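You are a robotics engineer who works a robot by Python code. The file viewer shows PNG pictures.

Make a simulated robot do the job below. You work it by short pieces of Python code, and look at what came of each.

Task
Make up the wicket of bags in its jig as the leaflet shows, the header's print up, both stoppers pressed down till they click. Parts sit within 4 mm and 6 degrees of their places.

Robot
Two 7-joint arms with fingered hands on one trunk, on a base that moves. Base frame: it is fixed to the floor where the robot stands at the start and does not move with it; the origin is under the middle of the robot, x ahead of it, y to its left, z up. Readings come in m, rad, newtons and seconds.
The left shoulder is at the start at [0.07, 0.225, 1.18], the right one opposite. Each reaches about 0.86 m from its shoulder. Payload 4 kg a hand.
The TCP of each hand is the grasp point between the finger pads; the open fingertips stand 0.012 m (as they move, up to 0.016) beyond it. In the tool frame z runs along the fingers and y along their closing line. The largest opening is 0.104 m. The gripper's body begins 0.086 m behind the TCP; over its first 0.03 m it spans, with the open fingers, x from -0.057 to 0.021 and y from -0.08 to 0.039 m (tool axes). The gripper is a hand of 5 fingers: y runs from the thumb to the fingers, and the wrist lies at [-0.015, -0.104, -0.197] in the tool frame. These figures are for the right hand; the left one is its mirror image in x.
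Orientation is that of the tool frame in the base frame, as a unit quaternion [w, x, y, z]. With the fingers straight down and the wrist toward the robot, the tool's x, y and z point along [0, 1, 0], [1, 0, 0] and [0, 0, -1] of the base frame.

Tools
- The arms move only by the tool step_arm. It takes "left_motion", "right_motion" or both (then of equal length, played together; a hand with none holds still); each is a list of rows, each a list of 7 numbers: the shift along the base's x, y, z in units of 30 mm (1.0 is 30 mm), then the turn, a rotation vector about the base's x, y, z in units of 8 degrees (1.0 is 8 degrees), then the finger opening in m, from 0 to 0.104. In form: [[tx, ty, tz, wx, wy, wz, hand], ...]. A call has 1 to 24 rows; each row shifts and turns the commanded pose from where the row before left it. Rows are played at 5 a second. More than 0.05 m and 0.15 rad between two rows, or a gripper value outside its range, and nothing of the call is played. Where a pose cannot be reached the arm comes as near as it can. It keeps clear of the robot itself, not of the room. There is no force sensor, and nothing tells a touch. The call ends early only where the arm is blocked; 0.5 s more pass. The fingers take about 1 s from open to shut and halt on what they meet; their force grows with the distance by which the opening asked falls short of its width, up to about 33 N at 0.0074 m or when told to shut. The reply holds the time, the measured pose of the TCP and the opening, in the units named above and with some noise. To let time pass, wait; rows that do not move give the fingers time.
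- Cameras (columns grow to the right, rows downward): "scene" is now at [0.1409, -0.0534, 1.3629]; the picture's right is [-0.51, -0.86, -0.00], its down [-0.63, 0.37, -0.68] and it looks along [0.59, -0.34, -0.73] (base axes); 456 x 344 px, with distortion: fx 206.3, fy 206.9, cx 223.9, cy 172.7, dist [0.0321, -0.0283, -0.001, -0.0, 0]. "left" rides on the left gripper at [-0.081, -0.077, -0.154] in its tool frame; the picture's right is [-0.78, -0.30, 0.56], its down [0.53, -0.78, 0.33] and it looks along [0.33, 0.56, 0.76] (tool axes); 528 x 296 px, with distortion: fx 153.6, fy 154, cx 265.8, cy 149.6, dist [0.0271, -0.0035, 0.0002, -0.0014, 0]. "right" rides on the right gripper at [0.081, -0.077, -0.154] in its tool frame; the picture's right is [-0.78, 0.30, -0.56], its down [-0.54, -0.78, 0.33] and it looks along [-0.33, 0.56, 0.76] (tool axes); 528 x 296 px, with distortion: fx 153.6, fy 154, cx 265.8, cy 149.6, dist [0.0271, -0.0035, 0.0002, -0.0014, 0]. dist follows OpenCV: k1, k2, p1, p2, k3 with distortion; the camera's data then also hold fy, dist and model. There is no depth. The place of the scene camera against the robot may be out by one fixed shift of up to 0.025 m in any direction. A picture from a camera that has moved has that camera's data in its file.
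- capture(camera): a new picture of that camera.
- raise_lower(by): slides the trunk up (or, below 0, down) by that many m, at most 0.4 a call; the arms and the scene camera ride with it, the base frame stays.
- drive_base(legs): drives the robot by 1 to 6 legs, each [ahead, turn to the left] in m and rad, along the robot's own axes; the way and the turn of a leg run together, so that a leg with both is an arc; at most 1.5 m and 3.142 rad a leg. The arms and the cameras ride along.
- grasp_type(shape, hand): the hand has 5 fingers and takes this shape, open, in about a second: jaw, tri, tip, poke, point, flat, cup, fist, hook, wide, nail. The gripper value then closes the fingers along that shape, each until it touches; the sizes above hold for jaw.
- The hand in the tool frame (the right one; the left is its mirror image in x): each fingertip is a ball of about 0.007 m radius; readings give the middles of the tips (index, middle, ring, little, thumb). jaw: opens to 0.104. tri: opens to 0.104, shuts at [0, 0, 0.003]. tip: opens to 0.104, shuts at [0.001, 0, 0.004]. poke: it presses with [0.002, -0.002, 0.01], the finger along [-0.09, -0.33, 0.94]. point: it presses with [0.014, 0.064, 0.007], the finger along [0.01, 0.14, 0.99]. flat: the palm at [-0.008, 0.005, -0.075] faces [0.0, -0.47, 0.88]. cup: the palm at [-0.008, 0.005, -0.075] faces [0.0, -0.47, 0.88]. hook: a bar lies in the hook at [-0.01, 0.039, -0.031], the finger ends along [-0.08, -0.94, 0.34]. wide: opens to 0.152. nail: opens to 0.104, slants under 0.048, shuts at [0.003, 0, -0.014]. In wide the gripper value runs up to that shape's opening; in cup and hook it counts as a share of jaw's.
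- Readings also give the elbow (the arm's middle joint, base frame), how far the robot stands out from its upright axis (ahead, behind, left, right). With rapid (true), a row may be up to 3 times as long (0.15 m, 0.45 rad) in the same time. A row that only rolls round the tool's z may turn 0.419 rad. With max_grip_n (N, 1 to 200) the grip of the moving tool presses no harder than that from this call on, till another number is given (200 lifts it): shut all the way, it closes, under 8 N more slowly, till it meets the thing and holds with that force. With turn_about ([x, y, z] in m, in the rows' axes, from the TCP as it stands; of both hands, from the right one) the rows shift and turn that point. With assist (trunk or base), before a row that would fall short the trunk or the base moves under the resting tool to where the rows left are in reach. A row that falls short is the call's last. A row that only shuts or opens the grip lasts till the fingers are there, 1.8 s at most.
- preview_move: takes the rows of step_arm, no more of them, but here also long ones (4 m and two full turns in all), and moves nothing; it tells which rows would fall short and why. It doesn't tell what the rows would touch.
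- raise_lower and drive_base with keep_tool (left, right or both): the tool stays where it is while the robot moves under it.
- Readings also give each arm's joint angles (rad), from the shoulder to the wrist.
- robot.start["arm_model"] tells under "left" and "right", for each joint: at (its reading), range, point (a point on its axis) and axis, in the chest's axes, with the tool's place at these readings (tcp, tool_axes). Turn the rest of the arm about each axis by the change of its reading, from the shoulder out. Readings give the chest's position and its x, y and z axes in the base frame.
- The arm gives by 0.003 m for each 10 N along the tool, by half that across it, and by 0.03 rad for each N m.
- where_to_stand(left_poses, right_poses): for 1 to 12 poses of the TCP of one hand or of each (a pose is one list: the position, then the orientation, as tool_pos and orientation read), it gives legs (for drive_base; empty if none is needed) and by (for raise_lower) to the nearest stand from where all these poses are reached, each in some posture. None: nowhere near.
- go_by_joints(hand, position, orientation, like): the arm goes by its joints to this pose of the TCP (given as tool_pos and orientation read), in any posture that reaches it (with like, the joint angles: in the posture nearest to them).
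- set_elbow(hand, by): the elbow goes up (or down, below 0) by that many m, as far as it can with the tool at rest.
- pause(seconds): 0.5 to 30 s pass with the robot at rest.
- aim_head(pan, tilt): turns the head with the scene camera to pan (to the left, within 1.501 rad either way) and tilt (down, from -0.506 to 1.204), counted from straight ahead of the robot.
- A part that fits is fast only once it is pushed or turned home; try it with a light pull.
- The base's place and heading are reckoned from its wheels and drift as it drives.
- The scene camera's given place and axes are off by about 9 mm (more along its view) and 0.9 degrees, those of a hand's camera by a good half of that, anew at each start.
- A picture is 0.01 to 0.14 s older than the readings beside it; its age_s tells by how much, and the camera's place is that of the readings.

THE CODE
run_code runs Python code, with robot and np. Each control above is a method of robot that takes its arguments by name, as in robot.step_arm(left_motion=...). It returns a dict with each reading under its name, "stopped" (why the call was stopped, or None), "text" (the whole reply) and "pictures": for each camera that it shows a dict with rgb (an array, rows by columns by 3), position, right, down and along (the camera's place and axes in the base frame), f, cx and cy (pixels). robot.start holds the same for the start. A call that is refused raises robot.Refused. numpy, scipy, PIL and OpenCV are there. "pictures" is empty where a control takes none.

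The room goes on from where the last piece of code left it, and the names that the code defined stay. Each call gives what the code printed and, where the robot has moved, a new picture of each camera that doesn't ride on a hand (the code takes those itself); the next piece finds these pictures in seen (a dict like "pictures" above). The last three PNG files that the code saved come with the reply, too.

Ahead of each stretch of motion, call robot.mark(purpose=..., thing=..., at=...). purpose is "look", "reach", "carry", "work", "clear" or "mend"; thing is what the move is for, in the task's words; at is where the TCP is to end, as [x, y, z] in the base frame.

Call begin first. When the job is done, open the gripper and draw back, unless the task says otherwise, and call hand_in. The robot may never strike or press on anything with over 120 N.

Request:
begin()

```text
The code runs in /workdir/runs/start0.
clock: 0.0
left_tool_pos: [0.61, -0.0336, 1.0968]
left_orientation: [0.001, 0.707, 0.707, 0.0]
left_gripper_width: 0.1037
left_shape: jaw
left_fingertips: [[-0.0066, 0.0583, 0.0032], [0.0107, 0.0591, 0.0039], [0.0275, 0.06, -0.0006], [0.0425, 0.0572, -0.0194], [0.0001, -0.0589, 0.0023]]
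left_joint angles: [1.279, -0.051, -0.763, 1.421, 0.414, -1.909, 0.819]
left_elbow: [0.3879, 0.1945, 1.1011]
right_tool_pos: [0.3463, -0.4267, 1.1364]
right_orientation: [-0.001, 0.707, 0.708, 0.0]
right_gripper_width: 0.1037
right_shape: jaw
right_fingertips: [[0.0067, 0.058, 0.0038], [-0.0111, 0.0591, 0.004], [-0.0284, 0.0588, 0.0], [-0.0431, 0.0567, -0.0192], [0.0005, -0.0592, 0.002]]
right_joint angles: [-0.035, 1.246, 0.923, 2.234, 1.499, -1.894, 0.415]
right_elbow: [0.0796, -0.5432, 1.0907]
trunk travel left (down, up): [-0.675, 0.265]
robot x, y, heading: [0.0007, -0.0017, -0.002]
stands out: [0.686, 0.27, 0.308, 0.613]
chest position: [0.0002, -0.0004, 1.1797]
chest axes: [[1.0, 0.0, -0.0002], [0.0, 1.0, 0.0002], [0.0002, -0.0002, 1.0]]
head pan, tilt: [-0.531, 0.826]
at 0 s; pictures: scene
```

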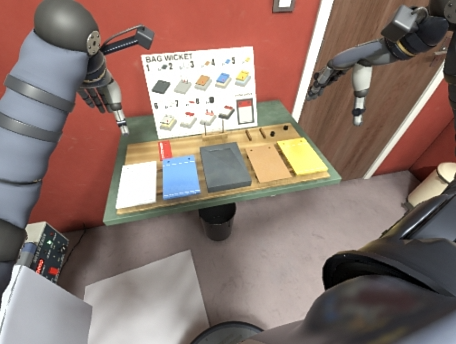

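```python
import numpy as np, cv2
from PIL import Image
print(robot.start.keys())
print(robot.start['text'] if 'text' in robot.start else '')
for k,v in robot.start['pictures'].items():
    print(k,{a:(b if a!='rgb' else b.shape) for a,b in v.items()})
print(robot.start['arm_model'])
def save(img,name,scale=1,box=None):
    if box is not None:
        x0,y0,x1,y1=box; img=img[y0:y1,x0:x1]
    im=cv2.resize(img,None,fx=scale,fy=scale,interpolation=cv2.INTER_CUBIC)
    Image.fromarray(im).save(name)
s=robot.capture(camera='scene'); print(s.keys())
sc=s['pictures']['scene']
save(sc['rgb'],'a.png',5,(95,35,350,235))
L=robot.capture(camera='left')['pictures']['left']
R=robot.capture(camera='right')['pictures']['right']
save(L['rgb'],'b.png',2.5); save(R['rgb'],'c.png',2.5)
for v in (L,R): print({a:(b if a!='rgb' else b.shape) for a,b in v.items()})
```

```text
dict_keys(['stopped', 'text', 'clock', 'left_tool_pos', 'left_orientation', 'left_gripper_width', 'left_shape', 'left_fingertips', 'left_joint angles', 'left_elbow', 'right_tool_pos', 'right_orientation', 'right_gripper_width', 'right_shape', 'right_fingertips', 'right_joint angles', 'right_elbow', 'trunk travel left (down, up)', 'robot x, y, heading', 'stands out', 'chest position', 'chest axes', 'head pan, tilt', 'pictures', 'arm_model'])
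clock: 0.0
left_tool_pos: [0.61, -0.0336, 1.0968]
left_orientation: [0.001, 0.707, 0.707, 0.0]
left_gripper_width: 0.1037
left_shape: jaw
left_fingertips: [[-0.0066, 0.0583, 0.0032], [0.0107, 0.0591, 0.0039], [0.0275, 0.06, -0.0006], [0.0425, 0.0572, -0.0194], [0.0001, -0.0589, 0.0023]]
left_joint angles: [1.279, -0.051, -0.763, 1.421, 0.414, -1.909, 0.819]
left_elbow: [0.3879, 0.1945, 1.1011]
right_tool_pos: [0.3463, -0.4267, 1.1364]
right_orientation: [-0.001, 0.707, 0.708, 0.0]
right_gripper_width: 0.1037
right_shape: jaw
right_fingertips: [[0.0067, 0.058, 0.0038], [-0.0111, 0.0591, 0.004], [-0.0284, 0.0588, 0.0], [-0.0431, 0.0567, -0.0192], [0.0005, -0.0592, 0.002]]
right_joint angles: [-0.035, 1.246, 0.923, 2.234, 1.499, -1.894, 0.415]
right_elbow: [0.0796, -0.5432, 1.0907]
trunk travel left (down, up): [-0.675, 0.265]
robot x, y, heading: [0.0007, -0.0017, -0.002]
stands out: [0.686, 0.27, 0.308, 0.613]
chest position: [0.0002, -0.0004, 1.1797]
chest axes: [[1.0, 0.0, -0.0002], [0.0, 1.0, 0.0002], [0.0002, -0.0002, 1.0]]
head pan, tilt: [-0.531, 0.826]
scene {'position': array([ 0.1409, -0.0534,  1.3629]), 'right': array([-5.057e-01, -8.627e-01, -1.000e-04]), 'down': array([-0.634 ,  0.3717, -0.6782]), 'along': array([ 0.5851, -0.3429, -0.7349]), 'f': 206.3, 'cx': 223.9, 'cy': 172.7, 'fy': 206.9, 'dist': array([ 0.0321, -0.0283, -0.001 , -0.    ,  0.    ]), 'model': 'radial', 'age_s': 0.027, 'rgb': (344, 456, 3)}
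right {'position': array([ 0.2693, -0.3469,  1.2912]), 'right': array([ 0.2969, -0.776 ,  0.5565]), 'down': array([-0.7762, -0.5355, -0.3327]), 'along': array([ 0.5562, -0.3332, -0.7613]), 'f': 153.6, 'cx': 265.8, 'cy': 149.6, 'fy': 154.0, 'dist': array([ 0.0271, -0.0035,  0.0002, -0.0014,  0.    ]), 'model': 'radial', 'age_s': 0.037, 'rgb': (296, 528, 3)}
left {'position': array([ 0.5327, -0.1149,  1.2518]), 'right': array([-0.2968, -0.7764, -0.556 ]), 'down': array([-0.7775,  0.5345, -0.3315]), 'along': array([ 0.5546,  0.3339, -0.7622]), 'f': 153.6, 'cx': 265.8, 'cy': 149.6, 'fy': 154.0, 'dist': array([ 0.0271, -0.0035,  0.0002, -0.0014,  0.    ]), 'model': 'radial', 'age_s': 0.029, 'rgb': (296, 528, 3)}
{'left': {'at': [1.2802, -0.05079, -0.76184, 1.42087, 0.41417, -1.90922, 0.81943], 'range': [[-1.15192, 2.96706], [-0.40143, 2.56563], [-2.56563, 2.56563], [0.03491, 2.51327], [-2.86234, 2.86234], [-2.00713, 2.00713], [-3.00197, 3.00197]], 'point': [[0.0698, 0.1552, 0.0], [0.0698, 0.2252, 0.0], [0.1645, 0.2202, -0.0283], [0.389, 0.1947, -0.0803], [0.4387, 0.1274, -0.0233], [0.505, -0.0179, 0.1143], [0.5381, -0.0179, 0.0704]], 'axis': [[0.0, -1.0, 0.0002], [0.2864, 0.0002, 0.9581], [-0.9569, 0.0507, 0.286], [-0.2328, -0.7227, -0.6507], [-0.3146, 0.6891, -0.6528], [-0.5835, -0.6828, -0.4396], [-0.6017, 0.0, 0.7987]], 'slides': [False, False, False, False, False, False, False], 'tcp': [0.6094, -0.0329, -0.0829], 'tool_axes': [[-0.0001, 1.0, -0.0001], [1.0, 0.0001, -0.0001], [-0.0001, -0.0001, -1.0]]}, 'right': {'at': [-0.03438, 1.24547, 0.92276, 2.23385, 1.50011, -1.89281, 0.41539], 'range': [[-1.15192, 2.96706], [-0.40143, 2.56563], [-2.56563, 2.56563], [0.03491, 2.51327], [-2.86234, 2.86234], [-2.00713, 2.00713], [-3.00197, 3.00197]], 'point': [[0.0698, -0.1548, 0.0001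], [0.0698, -0.2248, 0.0001], [0.0687, -0.3186, -0.0315], [0.0788, -0.5426, -0.0905], [0.1362, -0.5227, -0.0096], [0.2421, -0.442, 0.1538], [0.2752, -0.442, 0.1099]], 'axis': [[0.0, -1.0, 0.0002], [-0.9994, 0.0, 0.0342], [-0.0109, -0.9476, -0.3192], [-0.7772, -0.1928, 0.599], [0.5026, 0.3826, 0.7753], [0.3228, -0.9149, 0.2423], [0.6017, 0.0007, -0.7987]], 'slides': [False, False, False, False, False, False, False], 'tcp': [0.3466, -0.4269, -0.0434], 'tool_axes': [[-0.0005, 1.0, 0.0005], [1.0, 0.0005, -0.0001], [-0.0001, 0.0005, -1.0]]}}
dict_keys(['stopped', 'text', 'taken', 'pictures'])
{'position': array([ 0.5327, -0.1149,  1.2518]), 'right': array([-0.2968, -0.7764, -0.556 ]), 'down': array([-0.7775,  0.5345, -0.3315]), 'along': array([ 0.5546,  0.3339, -0.7622]), 'f': 153.6, 'cx': 265.8, 'cy': 149.6, 'fy': 154.0, 'dist': array([ 0.0271, -0.0035,  0.0002, -0.0014,  0.    ]), 'model': 'radial', 'age_s': 0.029, 'rgb': (296, 528, 3)}
{'position': array([ 0.2693, -0.3469,  1.2912]), 'right': array([ 0.2969, -0.776 ,  0.5565]), 'down': array([-0.7762, -0.5355, -0.3327]), 'along': array([ 0.5562, -0.3332, -0.7613]), 'f': 153.6, 'cx': 265.8, 'cy': 149.6, 'fy': 154.0, 'dist': array([ 0.0271, -0.0035,  0.0002, -0.0014,  0.    ]), 'model': 'radial', 'age_s': 0.037, 'rgb': (296, 528, 3)}
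at 0 s; pictures: a.png, b.png, c.png
```

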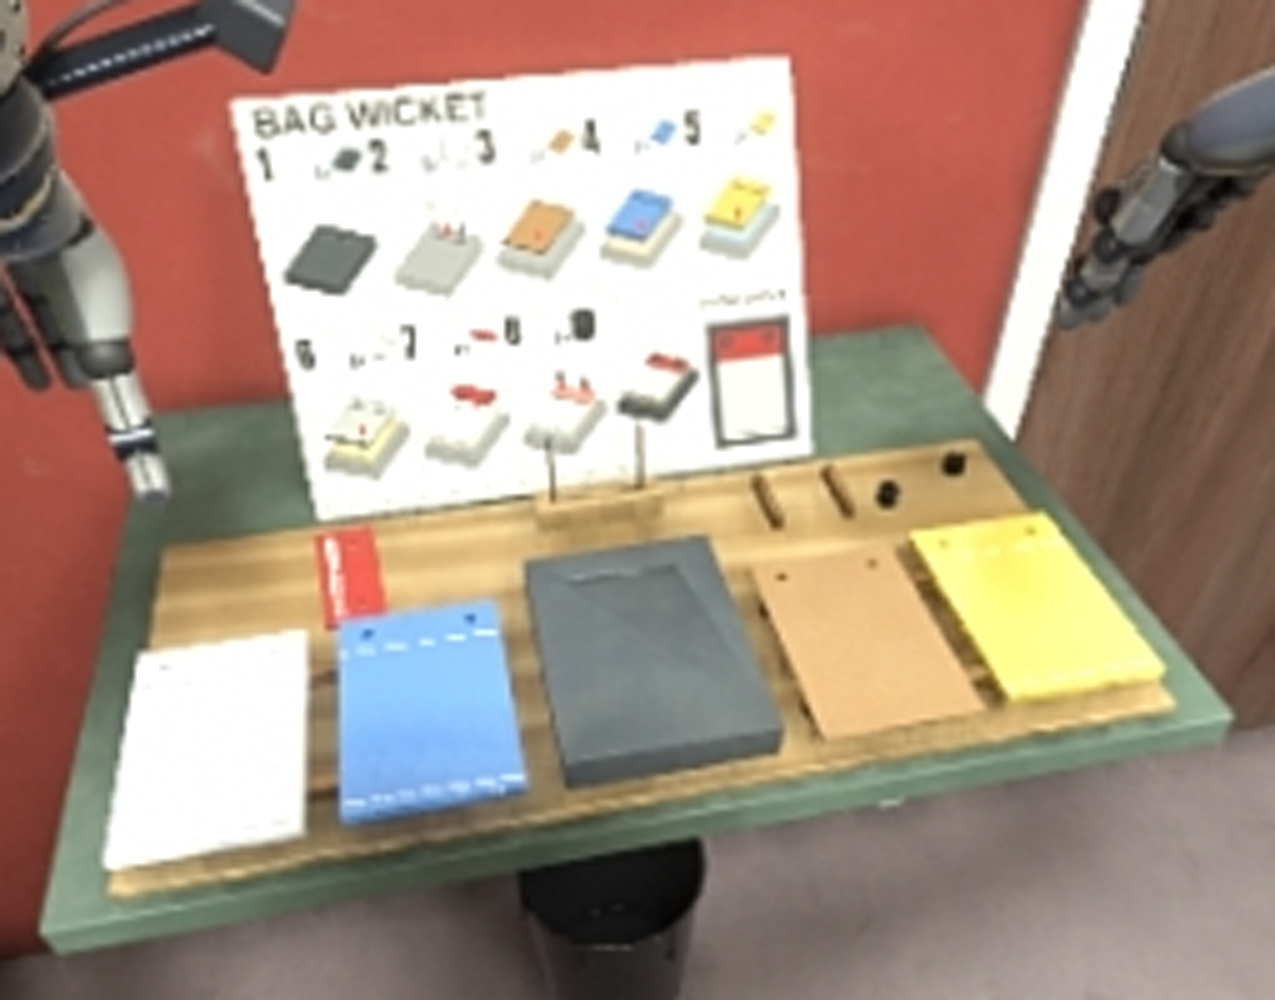

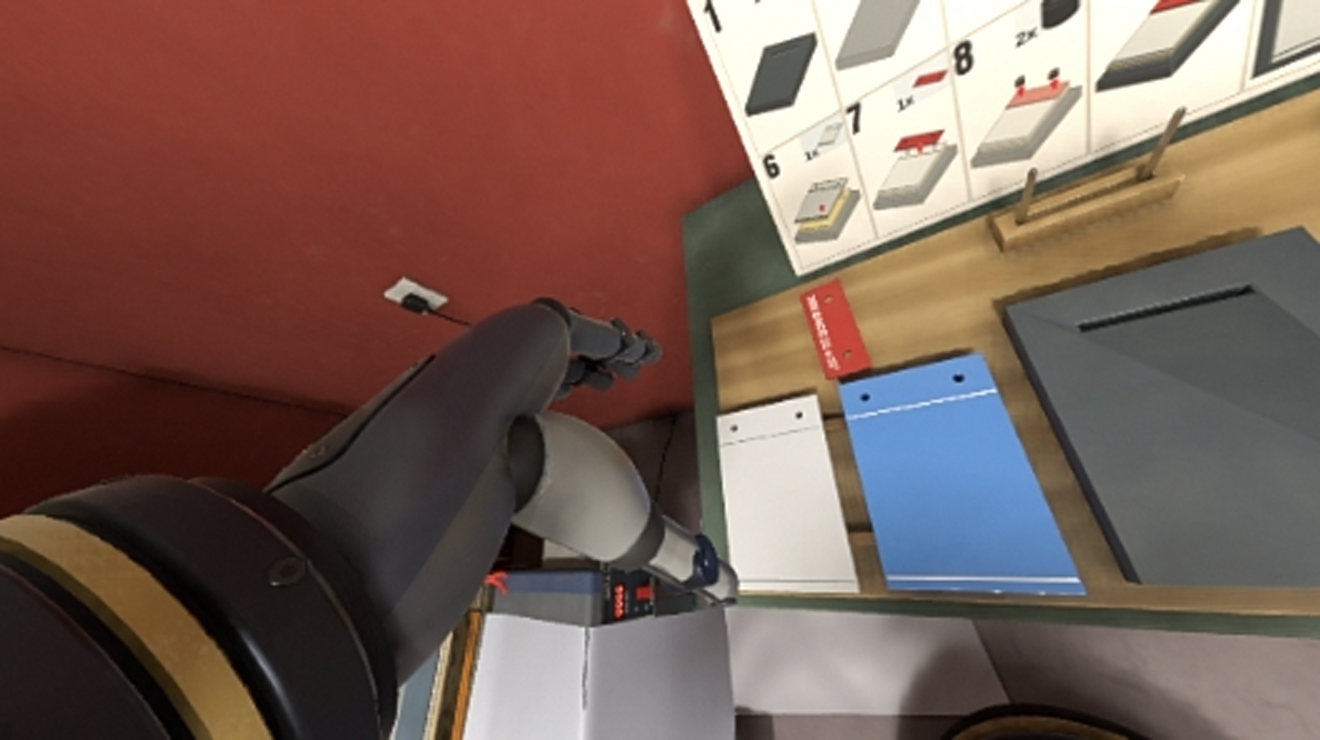

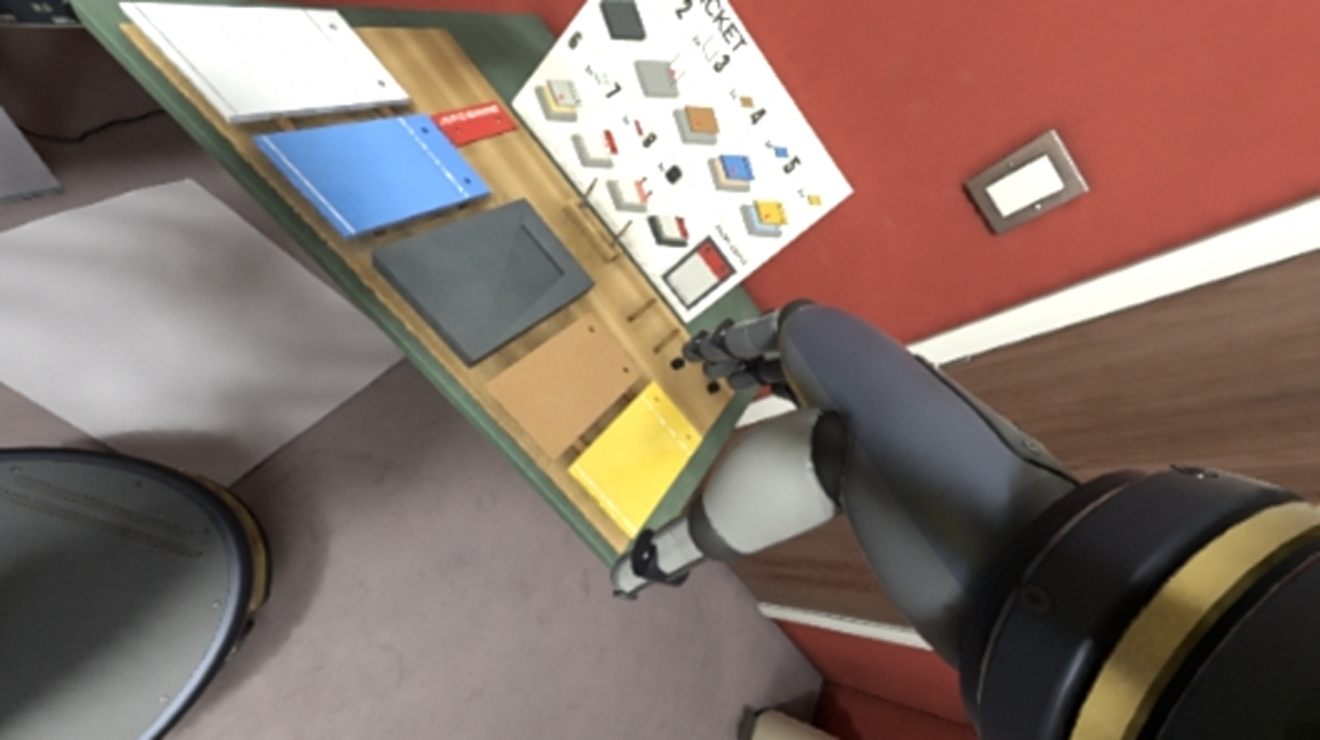

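```python
def cap(cam,n=4):
    ps=[robot.capture(camera=cam)['pictures'][cam] for _ in range(n)]
    p=dict(ps[-1]); p['rgb']=np.clip(np.mean([q['rgb'].astype(float) for q in ps],0),0,255).astype(np.uint8)
    for k in ('position','right','down','along'): p[k]=np.mean([q[k] for q in ps],0)
    return p
S0=cap('scene',6); L0=cap('left',6); R0=cap('right',6)
save(S0['rgb'],'a.png',10,(138,42,266,146))
save(L0['rgb'],'b.png',5,(270,0,528,160))
save(R0['rgb'],'c.png',7,(190,0,350,170))
```

```text
at 0 s; pictures: a.png, b.png, c.png
```

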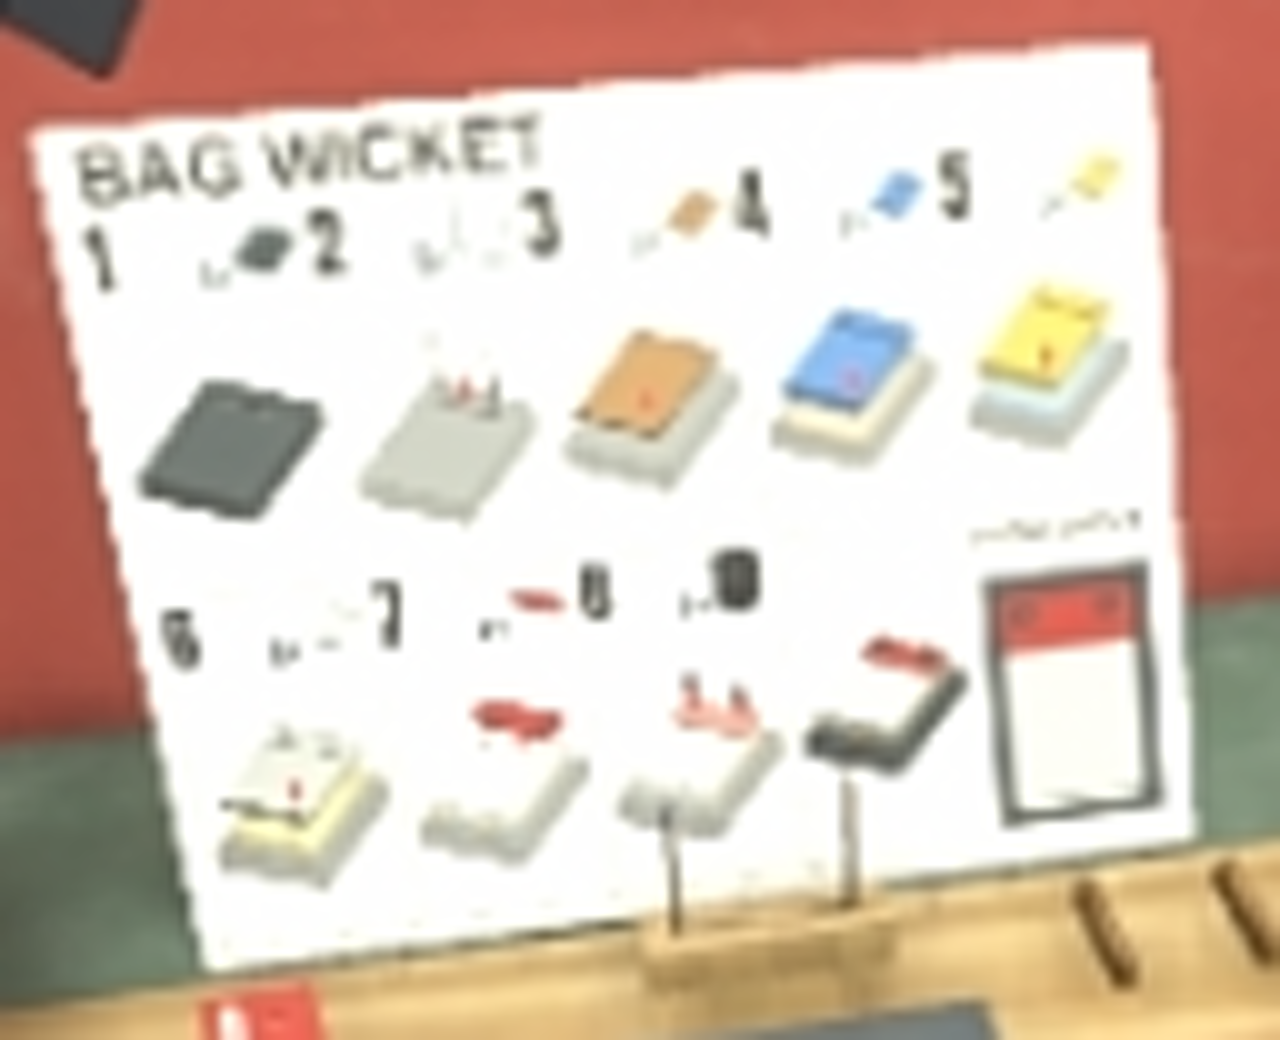

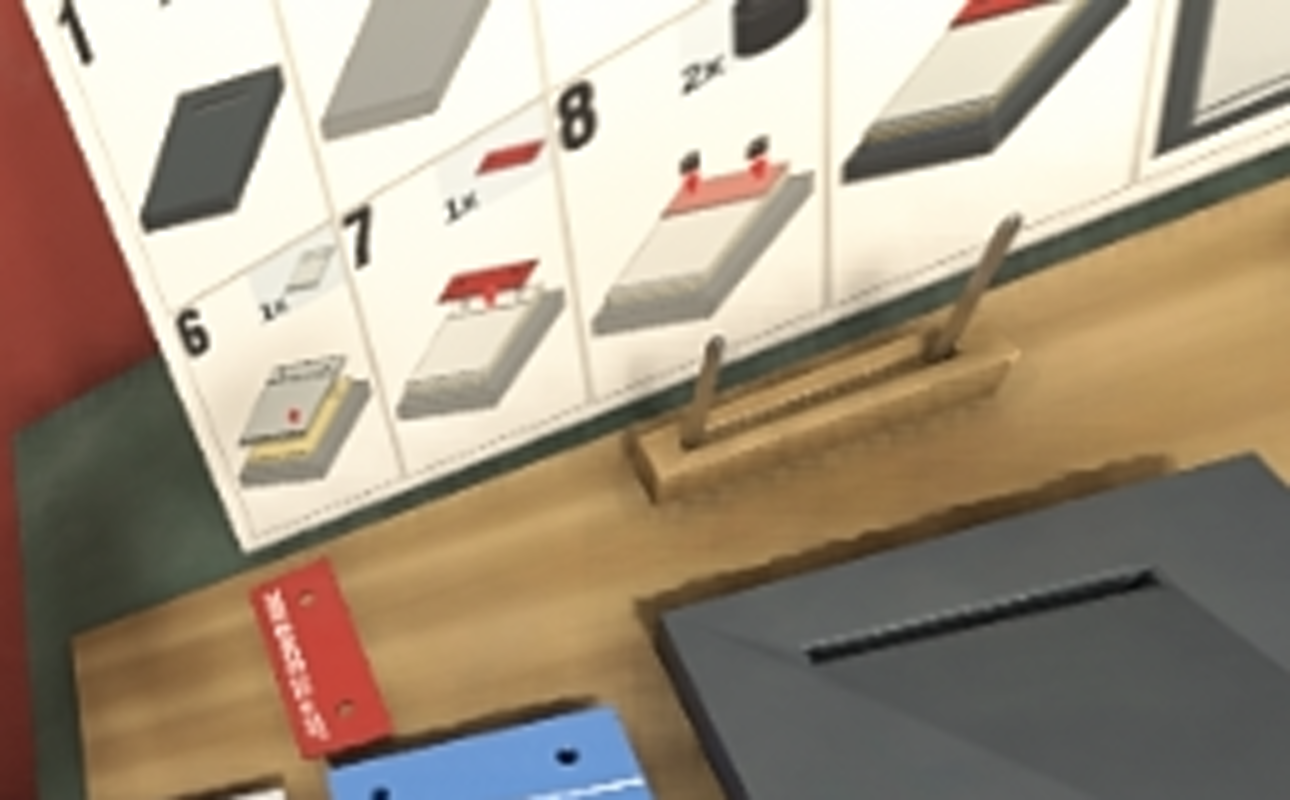

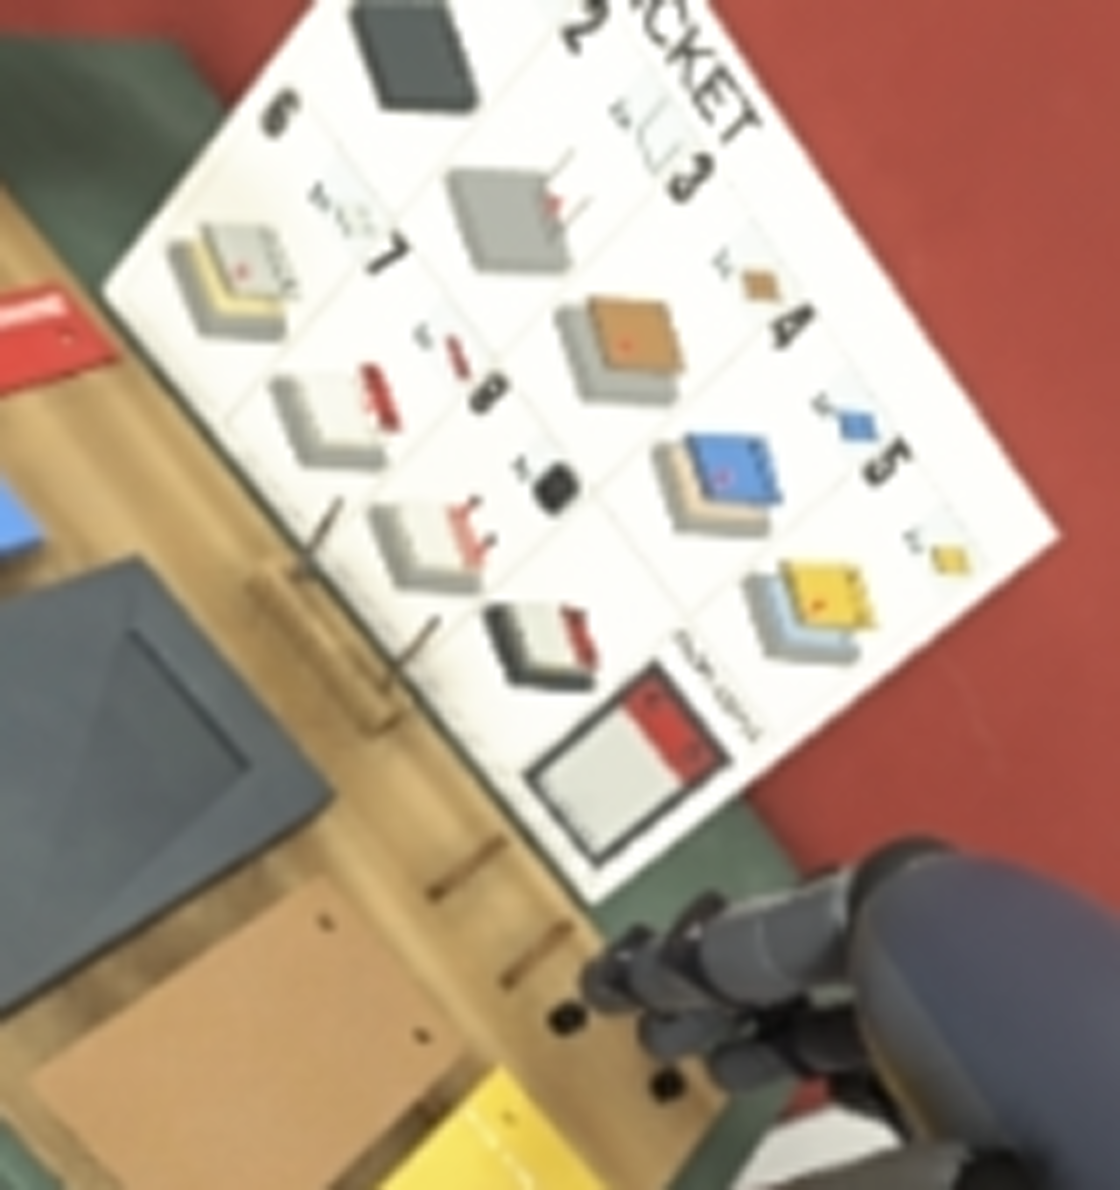

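```python
from scipy.spatial.transform import Rotation as Rot
from scipy.optimize import least_squares
def Kd(p): return np.array([[p['f'],0,p['cx']],[0,p['fy'],p['cy']],[0,0,1.]]),np.array(p['dist'],float)
def Rc(p):
    M=np.array([p['right'],p['down'],p['along']]).T
    u,_,vt=np.linalg.svd(M); return u@vt
def proj(p,X):
    X=np.atleast_2d(np.array(X,float)); K,d=Kd(p)
    Xc=(X-p['position'])@Rc(p)
    x=Xc[:,0]/Xc[:,2]; y=Xc[:,1]/Xc[:,2]; r2=x*x+y*y
    k=1+d[0]*r2+d[1]*r2**2+d[4]*r2**3
    xd=x*k+2*d[2]*x*y+d[3]*(r2+2*x*x); yd=y*k+d[2]*(r2+2*y*y)+2*d[3]*x*y
    return np.c_[K[0,0]*xd+K[0,2],K[1,1]*yd+K[1,2]]
def ray(p,uv):
    K,d=Kd(p)
    n=cv2.undistortPointsIter(np.array(uv,float).reshape(-1,1,2),K,d,None,None,(cv2.TERM_CRITERIA_COUNT|cv2.TERM_CRITERIA_EPS,50,1e-9)).reshape(-1,2)
    v=np.c_[n,np.ones(len(n))]@Rc(p).T
    return v/np.linalg.norm(v,axis=1,keepdims=True)
def onz(p,uv,z):
    v=ray(p,uv); t=(z-p['position'][2])/v[:,2]
    return p['position']+v*t[:,None]
def tri(obs):
    A=np.zeros((3,3)); b=np.zeros(3)
    for p,uv in obs:
        v=ray(p,uv)[0]; M=np.eye(3)-np.outer(v,v); A+=M; b+=M@p['position']
    X=np.linalg.solve(A,b)
    return X,[np.round(proj(p,X)[0]-uv,1) for p,uv in obs]
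def zoom(p,name,box,s,step=10,pts=None,gain=1.0,gamma=1.0):
    img=p['rgb'] if isinstance(p,dict) else p
    x0,y0,x1,y1=box
    im=img[y0:y1,x0:x1]
    if gain!=1 or gamma!=1: im=np.clip(255*(im/255.)**gamma*gain,0,255).astype(np.uint8)
    im=cv2.resize(im,None,fx=s,fy=s,interpolation=cv2.INTER_CUBIC).copy()
    for x in range((x0+step-1)//step*step,x1,step):
        X=int((x-x0+.5)*s); cv2.line(im,(X,0),(X,8),(0,255,255),1); cv2.putText(im,str(x),(X-12,20),0,.38,(0,255,255),1)
        for y in range((y0+step-1)//step*step,y1,step):
            cv2.circle(im,(X,int((y-y0+.5)*s)),1,(0,255,255),-1)
    for y in range((y0+step-1)//step*step,y1,step):
        Y=int((y-y0+.5)*s); cv2.line(im,(0,Y),(8,Y),(0,255,255),1); cv2.putText(im,str(y),(10,Y+4),0,.38,(0,255,255),1)
    if pts is not None:
        for u,v in pts:
            c=(int(round((u-x0+.5)*s-.5)),int(round((v-y0+.5)*s-.5))); cv2.drawMarker(im,c,(255,0,255),cv2.MARKER_CROSS,9,1)
    Image.fromarray(im).save(name)
zoom(S0,'a.png',(105,110,345,225),6)
zoom(L0,'b.png',(275,30,528,250),5)
zoom(R0,'c.png',(40,0,310,230),5)
```

```text
at 0 s; pictures: a.png, b.png, c.png
```

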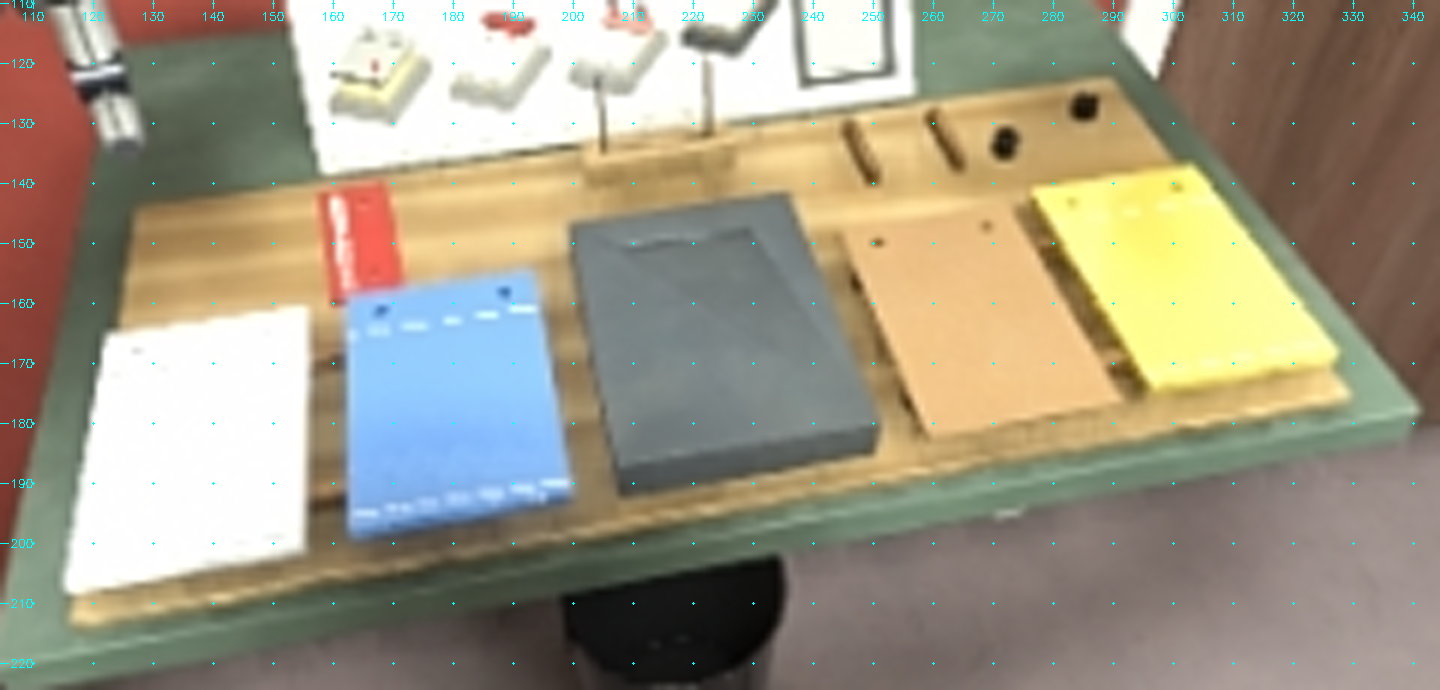

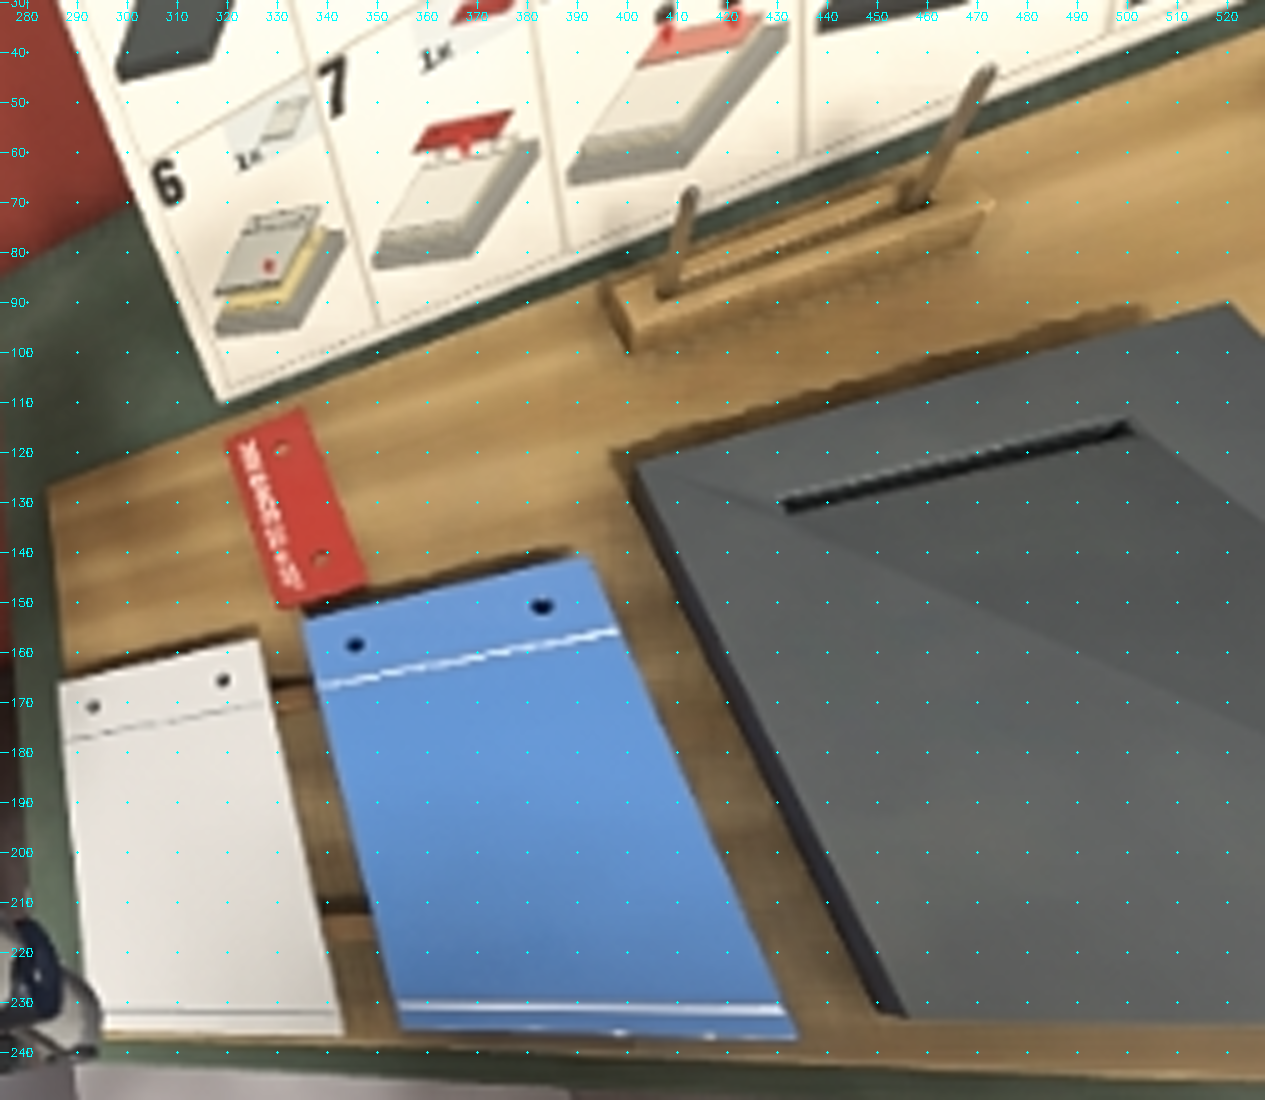

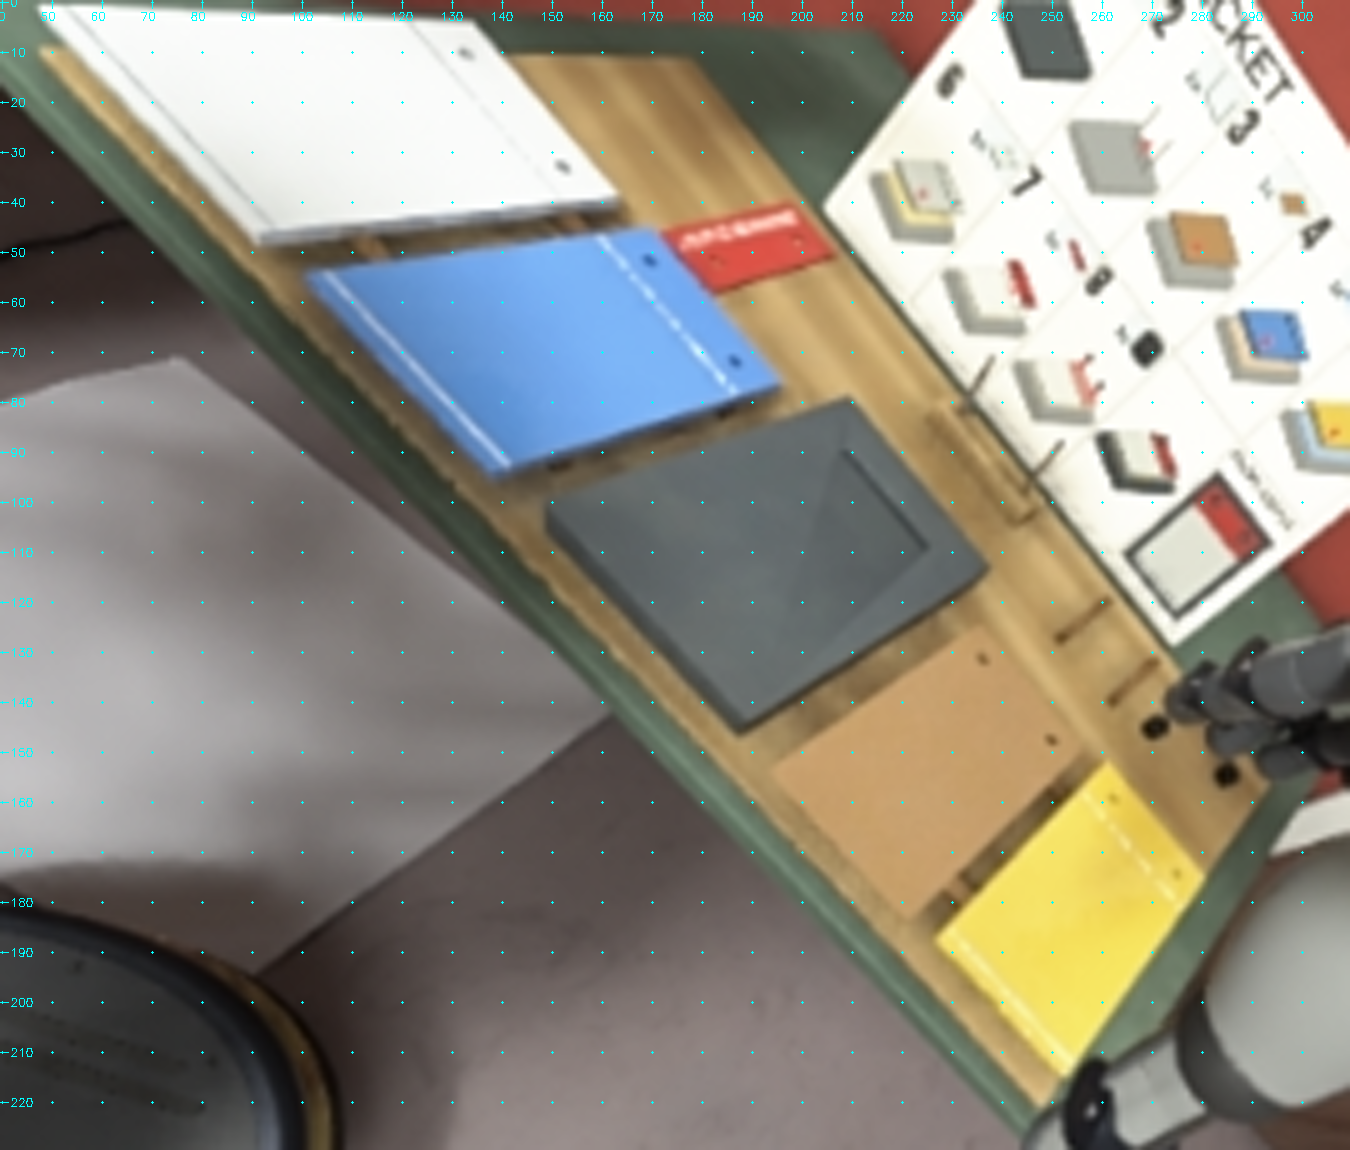

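```python
obs0={
 'S0':{'jFL':(199.5,147.2),'jFR':(236.2,141.7),'jNL':(207.3,187.2),'jNR':(251.2,180.2),'bL':(168,161.2),'bR':(188.7,158.2),'cL':(250.8,149.8),'cR':(268.8,147.2),'yL':(283.3,143.2),'yR':(300.7,140.7),'wL':(127.5,167.8),'s1':(272,133.3),'s2':(285.2,127.3),'tL':(204.2,122.5),'tR':(222.3,119.2),'bdFL':(127.3,144.2),'lfL':(158.2,138.5),'lfR':(257,125.2)},
 'L0':{'jFL':(401.9,122.1),'jFR':(520.1,90.3),'jNL':(455.9,233.1),'bL':(345.5,158.5),'bR':(382.9,150.9),'wL':(293.1,170.9),'wR':(319.1,165.5),'hF':(330.7,118.9),'hN':(338.3,140.9),'tL':(412.7,67.5),'tR':(472.3,43.5),'bdFL':(283.9,127.5),'lfL':(318.7,110.1),'slL':(431.5,130.5),'slR':(500.7,114.7)},
 'R0':{'jFL':(209.1,78.7),'jFR':(237.5,112.9),'jNL':(148.9,100.1),'jNR':(187.9,144.9),'bL':(169.3,51.7),'bR':(186.3,71.7),'wL':(132.3,10.1),'wR':(151.9,32.7),'cL':(235.9,131.3),'cR':(249.7,147.5),'yL':(262.1,159.1),'yR':(274.7,174.3),'s1':(270.3,144.9),'s2':(284.7,154.5),'tL':(238.1,70.9),'tR':(251.9,87.9),'bdFL':(178.1,11.1),'lfL':(204.1,40.9),'lfR':(275.1,128.5),'hF':(198.9,48.1),'hN':(182.9,51.5),'slL':(207.9,89.3),'slR':(224.9,109.3)}}
pics={'S0':S0,'L0':L0,'R0':R0}
def corr(p,c):
    q=dict(p); R=Rc(p)
    q['position']=p['position']+R@c[:3]
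    R2=R@Rot.from_rotvec(c[3:6]).as_matrix()
    q['right'],q['down'],q['along']=R2.T
    return q
def BA(obs,pics,extra=None,verbose=True,sig=0.4):
    names=sorted({n for o in obs.values() for n in o if sum(n in oo for oo in obs.values())>=2})
    X0=np.array([tri([(pics[k],o[n]) for k,o in obs.items() if n in o])[0] for n in names])
    cams='SLR'
    def res(x):
        C={c:x[6*i:6*i+6] for i,c in enumerate(cams)}
        P=dict(zip(names,x[18:].reshape(-1,3)))
        r=[]
        for k,o in obs.items():
            q=corr(pics[k],C[k[0]]); ns=[n for n in o if n in P]
            r.append(((proj(q,[P[n] for n in ns])-np.array([o[n] for n in ns]))/sig).ravel())
        r.append(C['S']/np.r_[[.013]*3,[.01]*3]); r.append(C['L']/np.r_[[.003]*3,[.005]*3]); r.append(C['R']/np.r_[[.003]*3,[.005]*3])
        if extra: r.append(np.array(extra(P)))
        return np.concatenate(r)
    s=least_squares(res,np.r_[np.zeros(18),X0.ravel()],loss='soft_l1',x_scale=0.01)
    C={c:s.x[6*i:6*i+6] for i,c in enumerate(cams)}
    P=dict(zip(names,s.x[18:].reshape(-1,3)))
    if verbose:
        print('cost',s.cost); 
        for c in C: print(c,np.round(C[c],4))
        for n in names: print(n,np.round(P[n],4),{k:np.round(proj(corr(pics[k],C[k[0]]),P[n])[0]-o[n],1).tolist() for k,o in obs.items() if n in o})
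    return C,P
def ex(P):
    z=lambda n:P[n][2]
    return np.array([z('jFL')-z('jFR'),z('jFL')-z('jNL'),z('jFL')-z('jNR'),z('slL')-z('jFL'),z('slR')-z('jFL'),z('bL')-z('bR'),z('wL')-z('wR'),z('yL')-z('yR'),z('cL')-z('cR'),z('yL')-z('wL'),z('bL')-z('wL'),z('tL')-z('tR'),z('hF')-z('hN'),z('s1')-z('s2'),z('lfL')-z('lfR')])/0.0005
C,P=BA(obs0,pics,ex)
for a,b in [('bL','bR'),('wL','wR'),('yL','yR'),('cL','cR'),('tL','tR'),('hF','hN'),('slL','slR'),('jFL','jFR'),('jFL','jNL')]:
    d=P[b]-P[a]; print(a,b,round(np.linalg.norm(d),4),round(np.degrees(np.arctan2(d[1],d[0])),1))
```

```text
cost 16.779246845808373
S [-0.0074  0.0171 -0.0194  0.0065  0.0003  0.0112]
L [ 0.0015 -0.0008 -0.0001 -0.0006 -0.0027  0.0011]
R [-0.0004 -0.0009 -0.0003 -0.0028 -0.0012 -0.0071]
bL [ 0.6566 -0.1284  0.8816] {'S0': [0.0, -0.0], 'L0': [0.1, -0.1], 'R0': [-0.1, -0.2]}
bR [ 0.6343 -0.193   0.8815] {'S0': [-0.4, 0.1], 'L0': [0.2, -0.1], 'R0': [-0.1, -0.1]}
bdFL [ 0.8529 -0.0326  0.8587] {'S0': [0.0, -0.0], 'L0': [-0.0, -0.5], 'R0': [-0.7, 0.1]}
cL [ 0.5623 -0.4057  0.8769] {'S0': [0.0, 0.1], 'R0': [0.1, -0.1]}
cR [ 0.5402 -0.4705  0.8769] {'S0': [0.1, 0.0], 'R0': [-0.0, -0.1]}
hF [ 0.7765 -0.1568  0.8622] {'L0': [0.1, 0.2], 'R0': [0.3, -0.4]}
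hN [ 0.7108 -0.1388  0.8623] {'L0': [-0.1, 0.0], 'R0': [0.0, 0.2]}
jFL [ 0.6658 -0.25    0.8849] {'S0': [-0.5, -0.3], 'L0': [0.0, 0.2], 'R0': [0.2, 0.2]}
jFR [ 0.6218 -0.3792  0.8849] {'S0': [-0.5, -0.0], 'L0': [0.0, 0.0], 'R0': [0.1, 0.1]}
jNL [ 0.4854 -0.1886  0.8847] {'S0': [-0.1, -0.1], 'L0': [0.2, -0.3], 'R0': [-0.7, -0.2]}
jNR [ 0.4379 -0.3175  0.8849] {'S0': [0.4, 0.2], 'R0': [0.0, -0.4]}
lfL [ 0.8303 -0.1467  0.8554] {'S0': [0.1, -0.0], 'L0': [-0.1, -0.0], 'R0': [-0.0, 0.1]}
lfR [ 0.7007 -0.5407  0.8554] {'S0': [0.0, -0.3], 'R0': [-0.2, 0.1]}
s1 [ 0.6046 -0.54    0.8712] {'S0': [0.0, 0.1], 'R0': [0.0, -0.1]}
s2 [ 0.6079 -0.612   0.8712] {'S0': [0.1, 0.1], 'R0': [0.0, -0.1]}
slL [ 0.6267 -0.269   0.885 ] {'L0': [-0.2, 0.2], 'R0': [0.6, 0.5]}
slR [ 0.6026 -0.3404  0.8849] {'L0': [-0.0, 0.0], 'R0': [0.1, -0.0]}
tL [ 0.7261 -0.3059  0.9361] {'S0': [-0.1, -0.6], 'L0': [0.1, 0.1], 'R0': [0.1, -0.2]}
tR [ 0.7039 -0.3717  0.9362] {'S0': [0.2, 0.4], 'L0': [-0.1, -0.1], 'R0': [-0.0, 0.2]}
wL [ 0.6944 -0.0046  0.8817] {'S0': [0.3, 0.1], 'L0': [-0.3, -0.0], 'R0': [-0.0, 0.0]}
wR [ 0.6722 -0.0702  0.8818] {'L0': [-0.2, 0.0], 'R0': [-0.0, 0.2]}
yL [ 0.5262 -0.5254  0.8817] {'S0': [-0.0, 0.0], 'R0': [0.0, 0.0]}
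yR [ 0.5036 -0.5897  0.8817] {'S0': [-0.1, 0.0], 'R0': [0.0, 0.0]}
bL bR 0.0683 -109.0
wL wR 0.0693 -108.7
yL yR 0.0681 -109.4
cL cR 0.0685 -108.8
tL tR 0.0694 -108.6
hF hN 0.0681 164.7
slL slR 0.0753 -108.7
jFL jFR 0.1365 -108.8
jFL jNL 0.1906 161.2
at 0 s; pictures: none, as the robot has not moved
```

```python
TH=np.radians(-18.8); O=(P['slL']+P['slR'])/2; O[2]=0
def Rz(a): return Rot.from_euler('z',a).as_matrix()
def T2B(X): return np.array(X,float)@Rz(TH).T+O
def B2T(X): return (np.array(X,float)-O)@Rz(TH)
for n in P: print(n,np.round(B2T(P[n])*1000,1))
def rect(p,z,ur,vr,res=0.0007,name=None,step=0.02,pts=None,gamma=1.0):
    us=np.arange(ur[1],ur[0],-res); vs=np.arange(vr[1],vr[0],-res)
    V,U=np.meshgrid(vs,us)
    X=T2B(np.c_[U.ravel(),V.ravel(),np.full(U.size,z)])
    uv=proj(p,X).astype(np.float32)
    behind=((X-p['position'])@np.array(p['along']))<0.01
    uv[behind]=-10
    im=cv2.remap(p['rgb'],uv[:,0].reshape(U.shape),uv[:,1].reshape(U.shape),cv2.INTER_CUBIC)
    if gamma!=1: im=np.clip(255*(im/255.)**gamma,0,255).astype(np.uint8)
    im=im.copy()
    if step:
        for v in np.arange(np.ceil(vr[0]/step)*step,vr[1],step):
            x=int(round((vr[1]-v)/res)); cv2.putText(im,'%d'%round(v*1000),(x-12,12),0,.33,(0,255,255),1)
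            for u in np.arange(np.ceil(ur[0]/step)*step,ur[1],step):
                cv2.circle(im,(x,int(round((ur[1]-u)/res))),1,(0,255,255),-1)
        for u in np.arange(np.ceil(ur[0]/step)*step,ur[1],step):
            cv2.putText(im,'%d'%round(u*1000),(2,int(round((ur[1]-u)/res))+4),0,.33,(0,255,255),1)
    if pts is not None:
        for q in pts: cv2.drawMarker(im,(int(round((vr[1]-q[1])/res)),int(round((ur[1]-q[0])/res))),(255,0,255),cv2.MARKER_CROSS,9,1)
    if name: Image.fromarray(im).save(name)
    return im
Sc,Lc,Rcc=corr(S0,C['S']),corr(L0,C['L']),corr(R0,C['R'])
rect(Sc,0.8817,(-0.22,0.2),(-0.40,0.40),0.00055,'a.png')
rect(Lc,0.8817,(-0.22,0.2),(-0.1,0.40),0.0004,'b.png')
rect(Rcc,0.8817,(-0.22,0.2),(-0.40,0.40),0.00055,'c.png')
```

```text
bL [-17.1 180.4 881.6]
bR [-17.3 112.1 881.5]
bdFL [137.9 334.4 858.7]
cL [ -17.  -112.4  876.9]
cR [ -17.1 -180.9  876.9]
hF [105.5 192.2 862.2]
hN [ 37.6 188.1 862.3]
jFL [ 30.8  68.3 884.9]
jFR [ 30.8 -68.2 884.9]
jNL [-159.7   68.3  884.7]
jNR [-163.2  -69.1  884.9]
lfL [153.3 219.1 855.4]
lfR [ 157.6 -195.6  855.4]
s1 [  66.3 -226.   871.2]
s2 [  92.7 -293.1  871.2]
slL [-1.00e-01  3.77e+01  8.85e+02]
slR [ 1.000e-01 -3.770e+01  8.849e+02]
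tL [105.9  34.8 936.1]
tR [106.1 -34.6 936.2]
wL [-21.2 309.9 881.7]
wR [-21.1 240.5 881.8]
yL [ -12.6 -237.4  881.7]
yR [ -13.3 -305.5  881.7]
at 0 s; pictures: a.png, b.png, c.png
```

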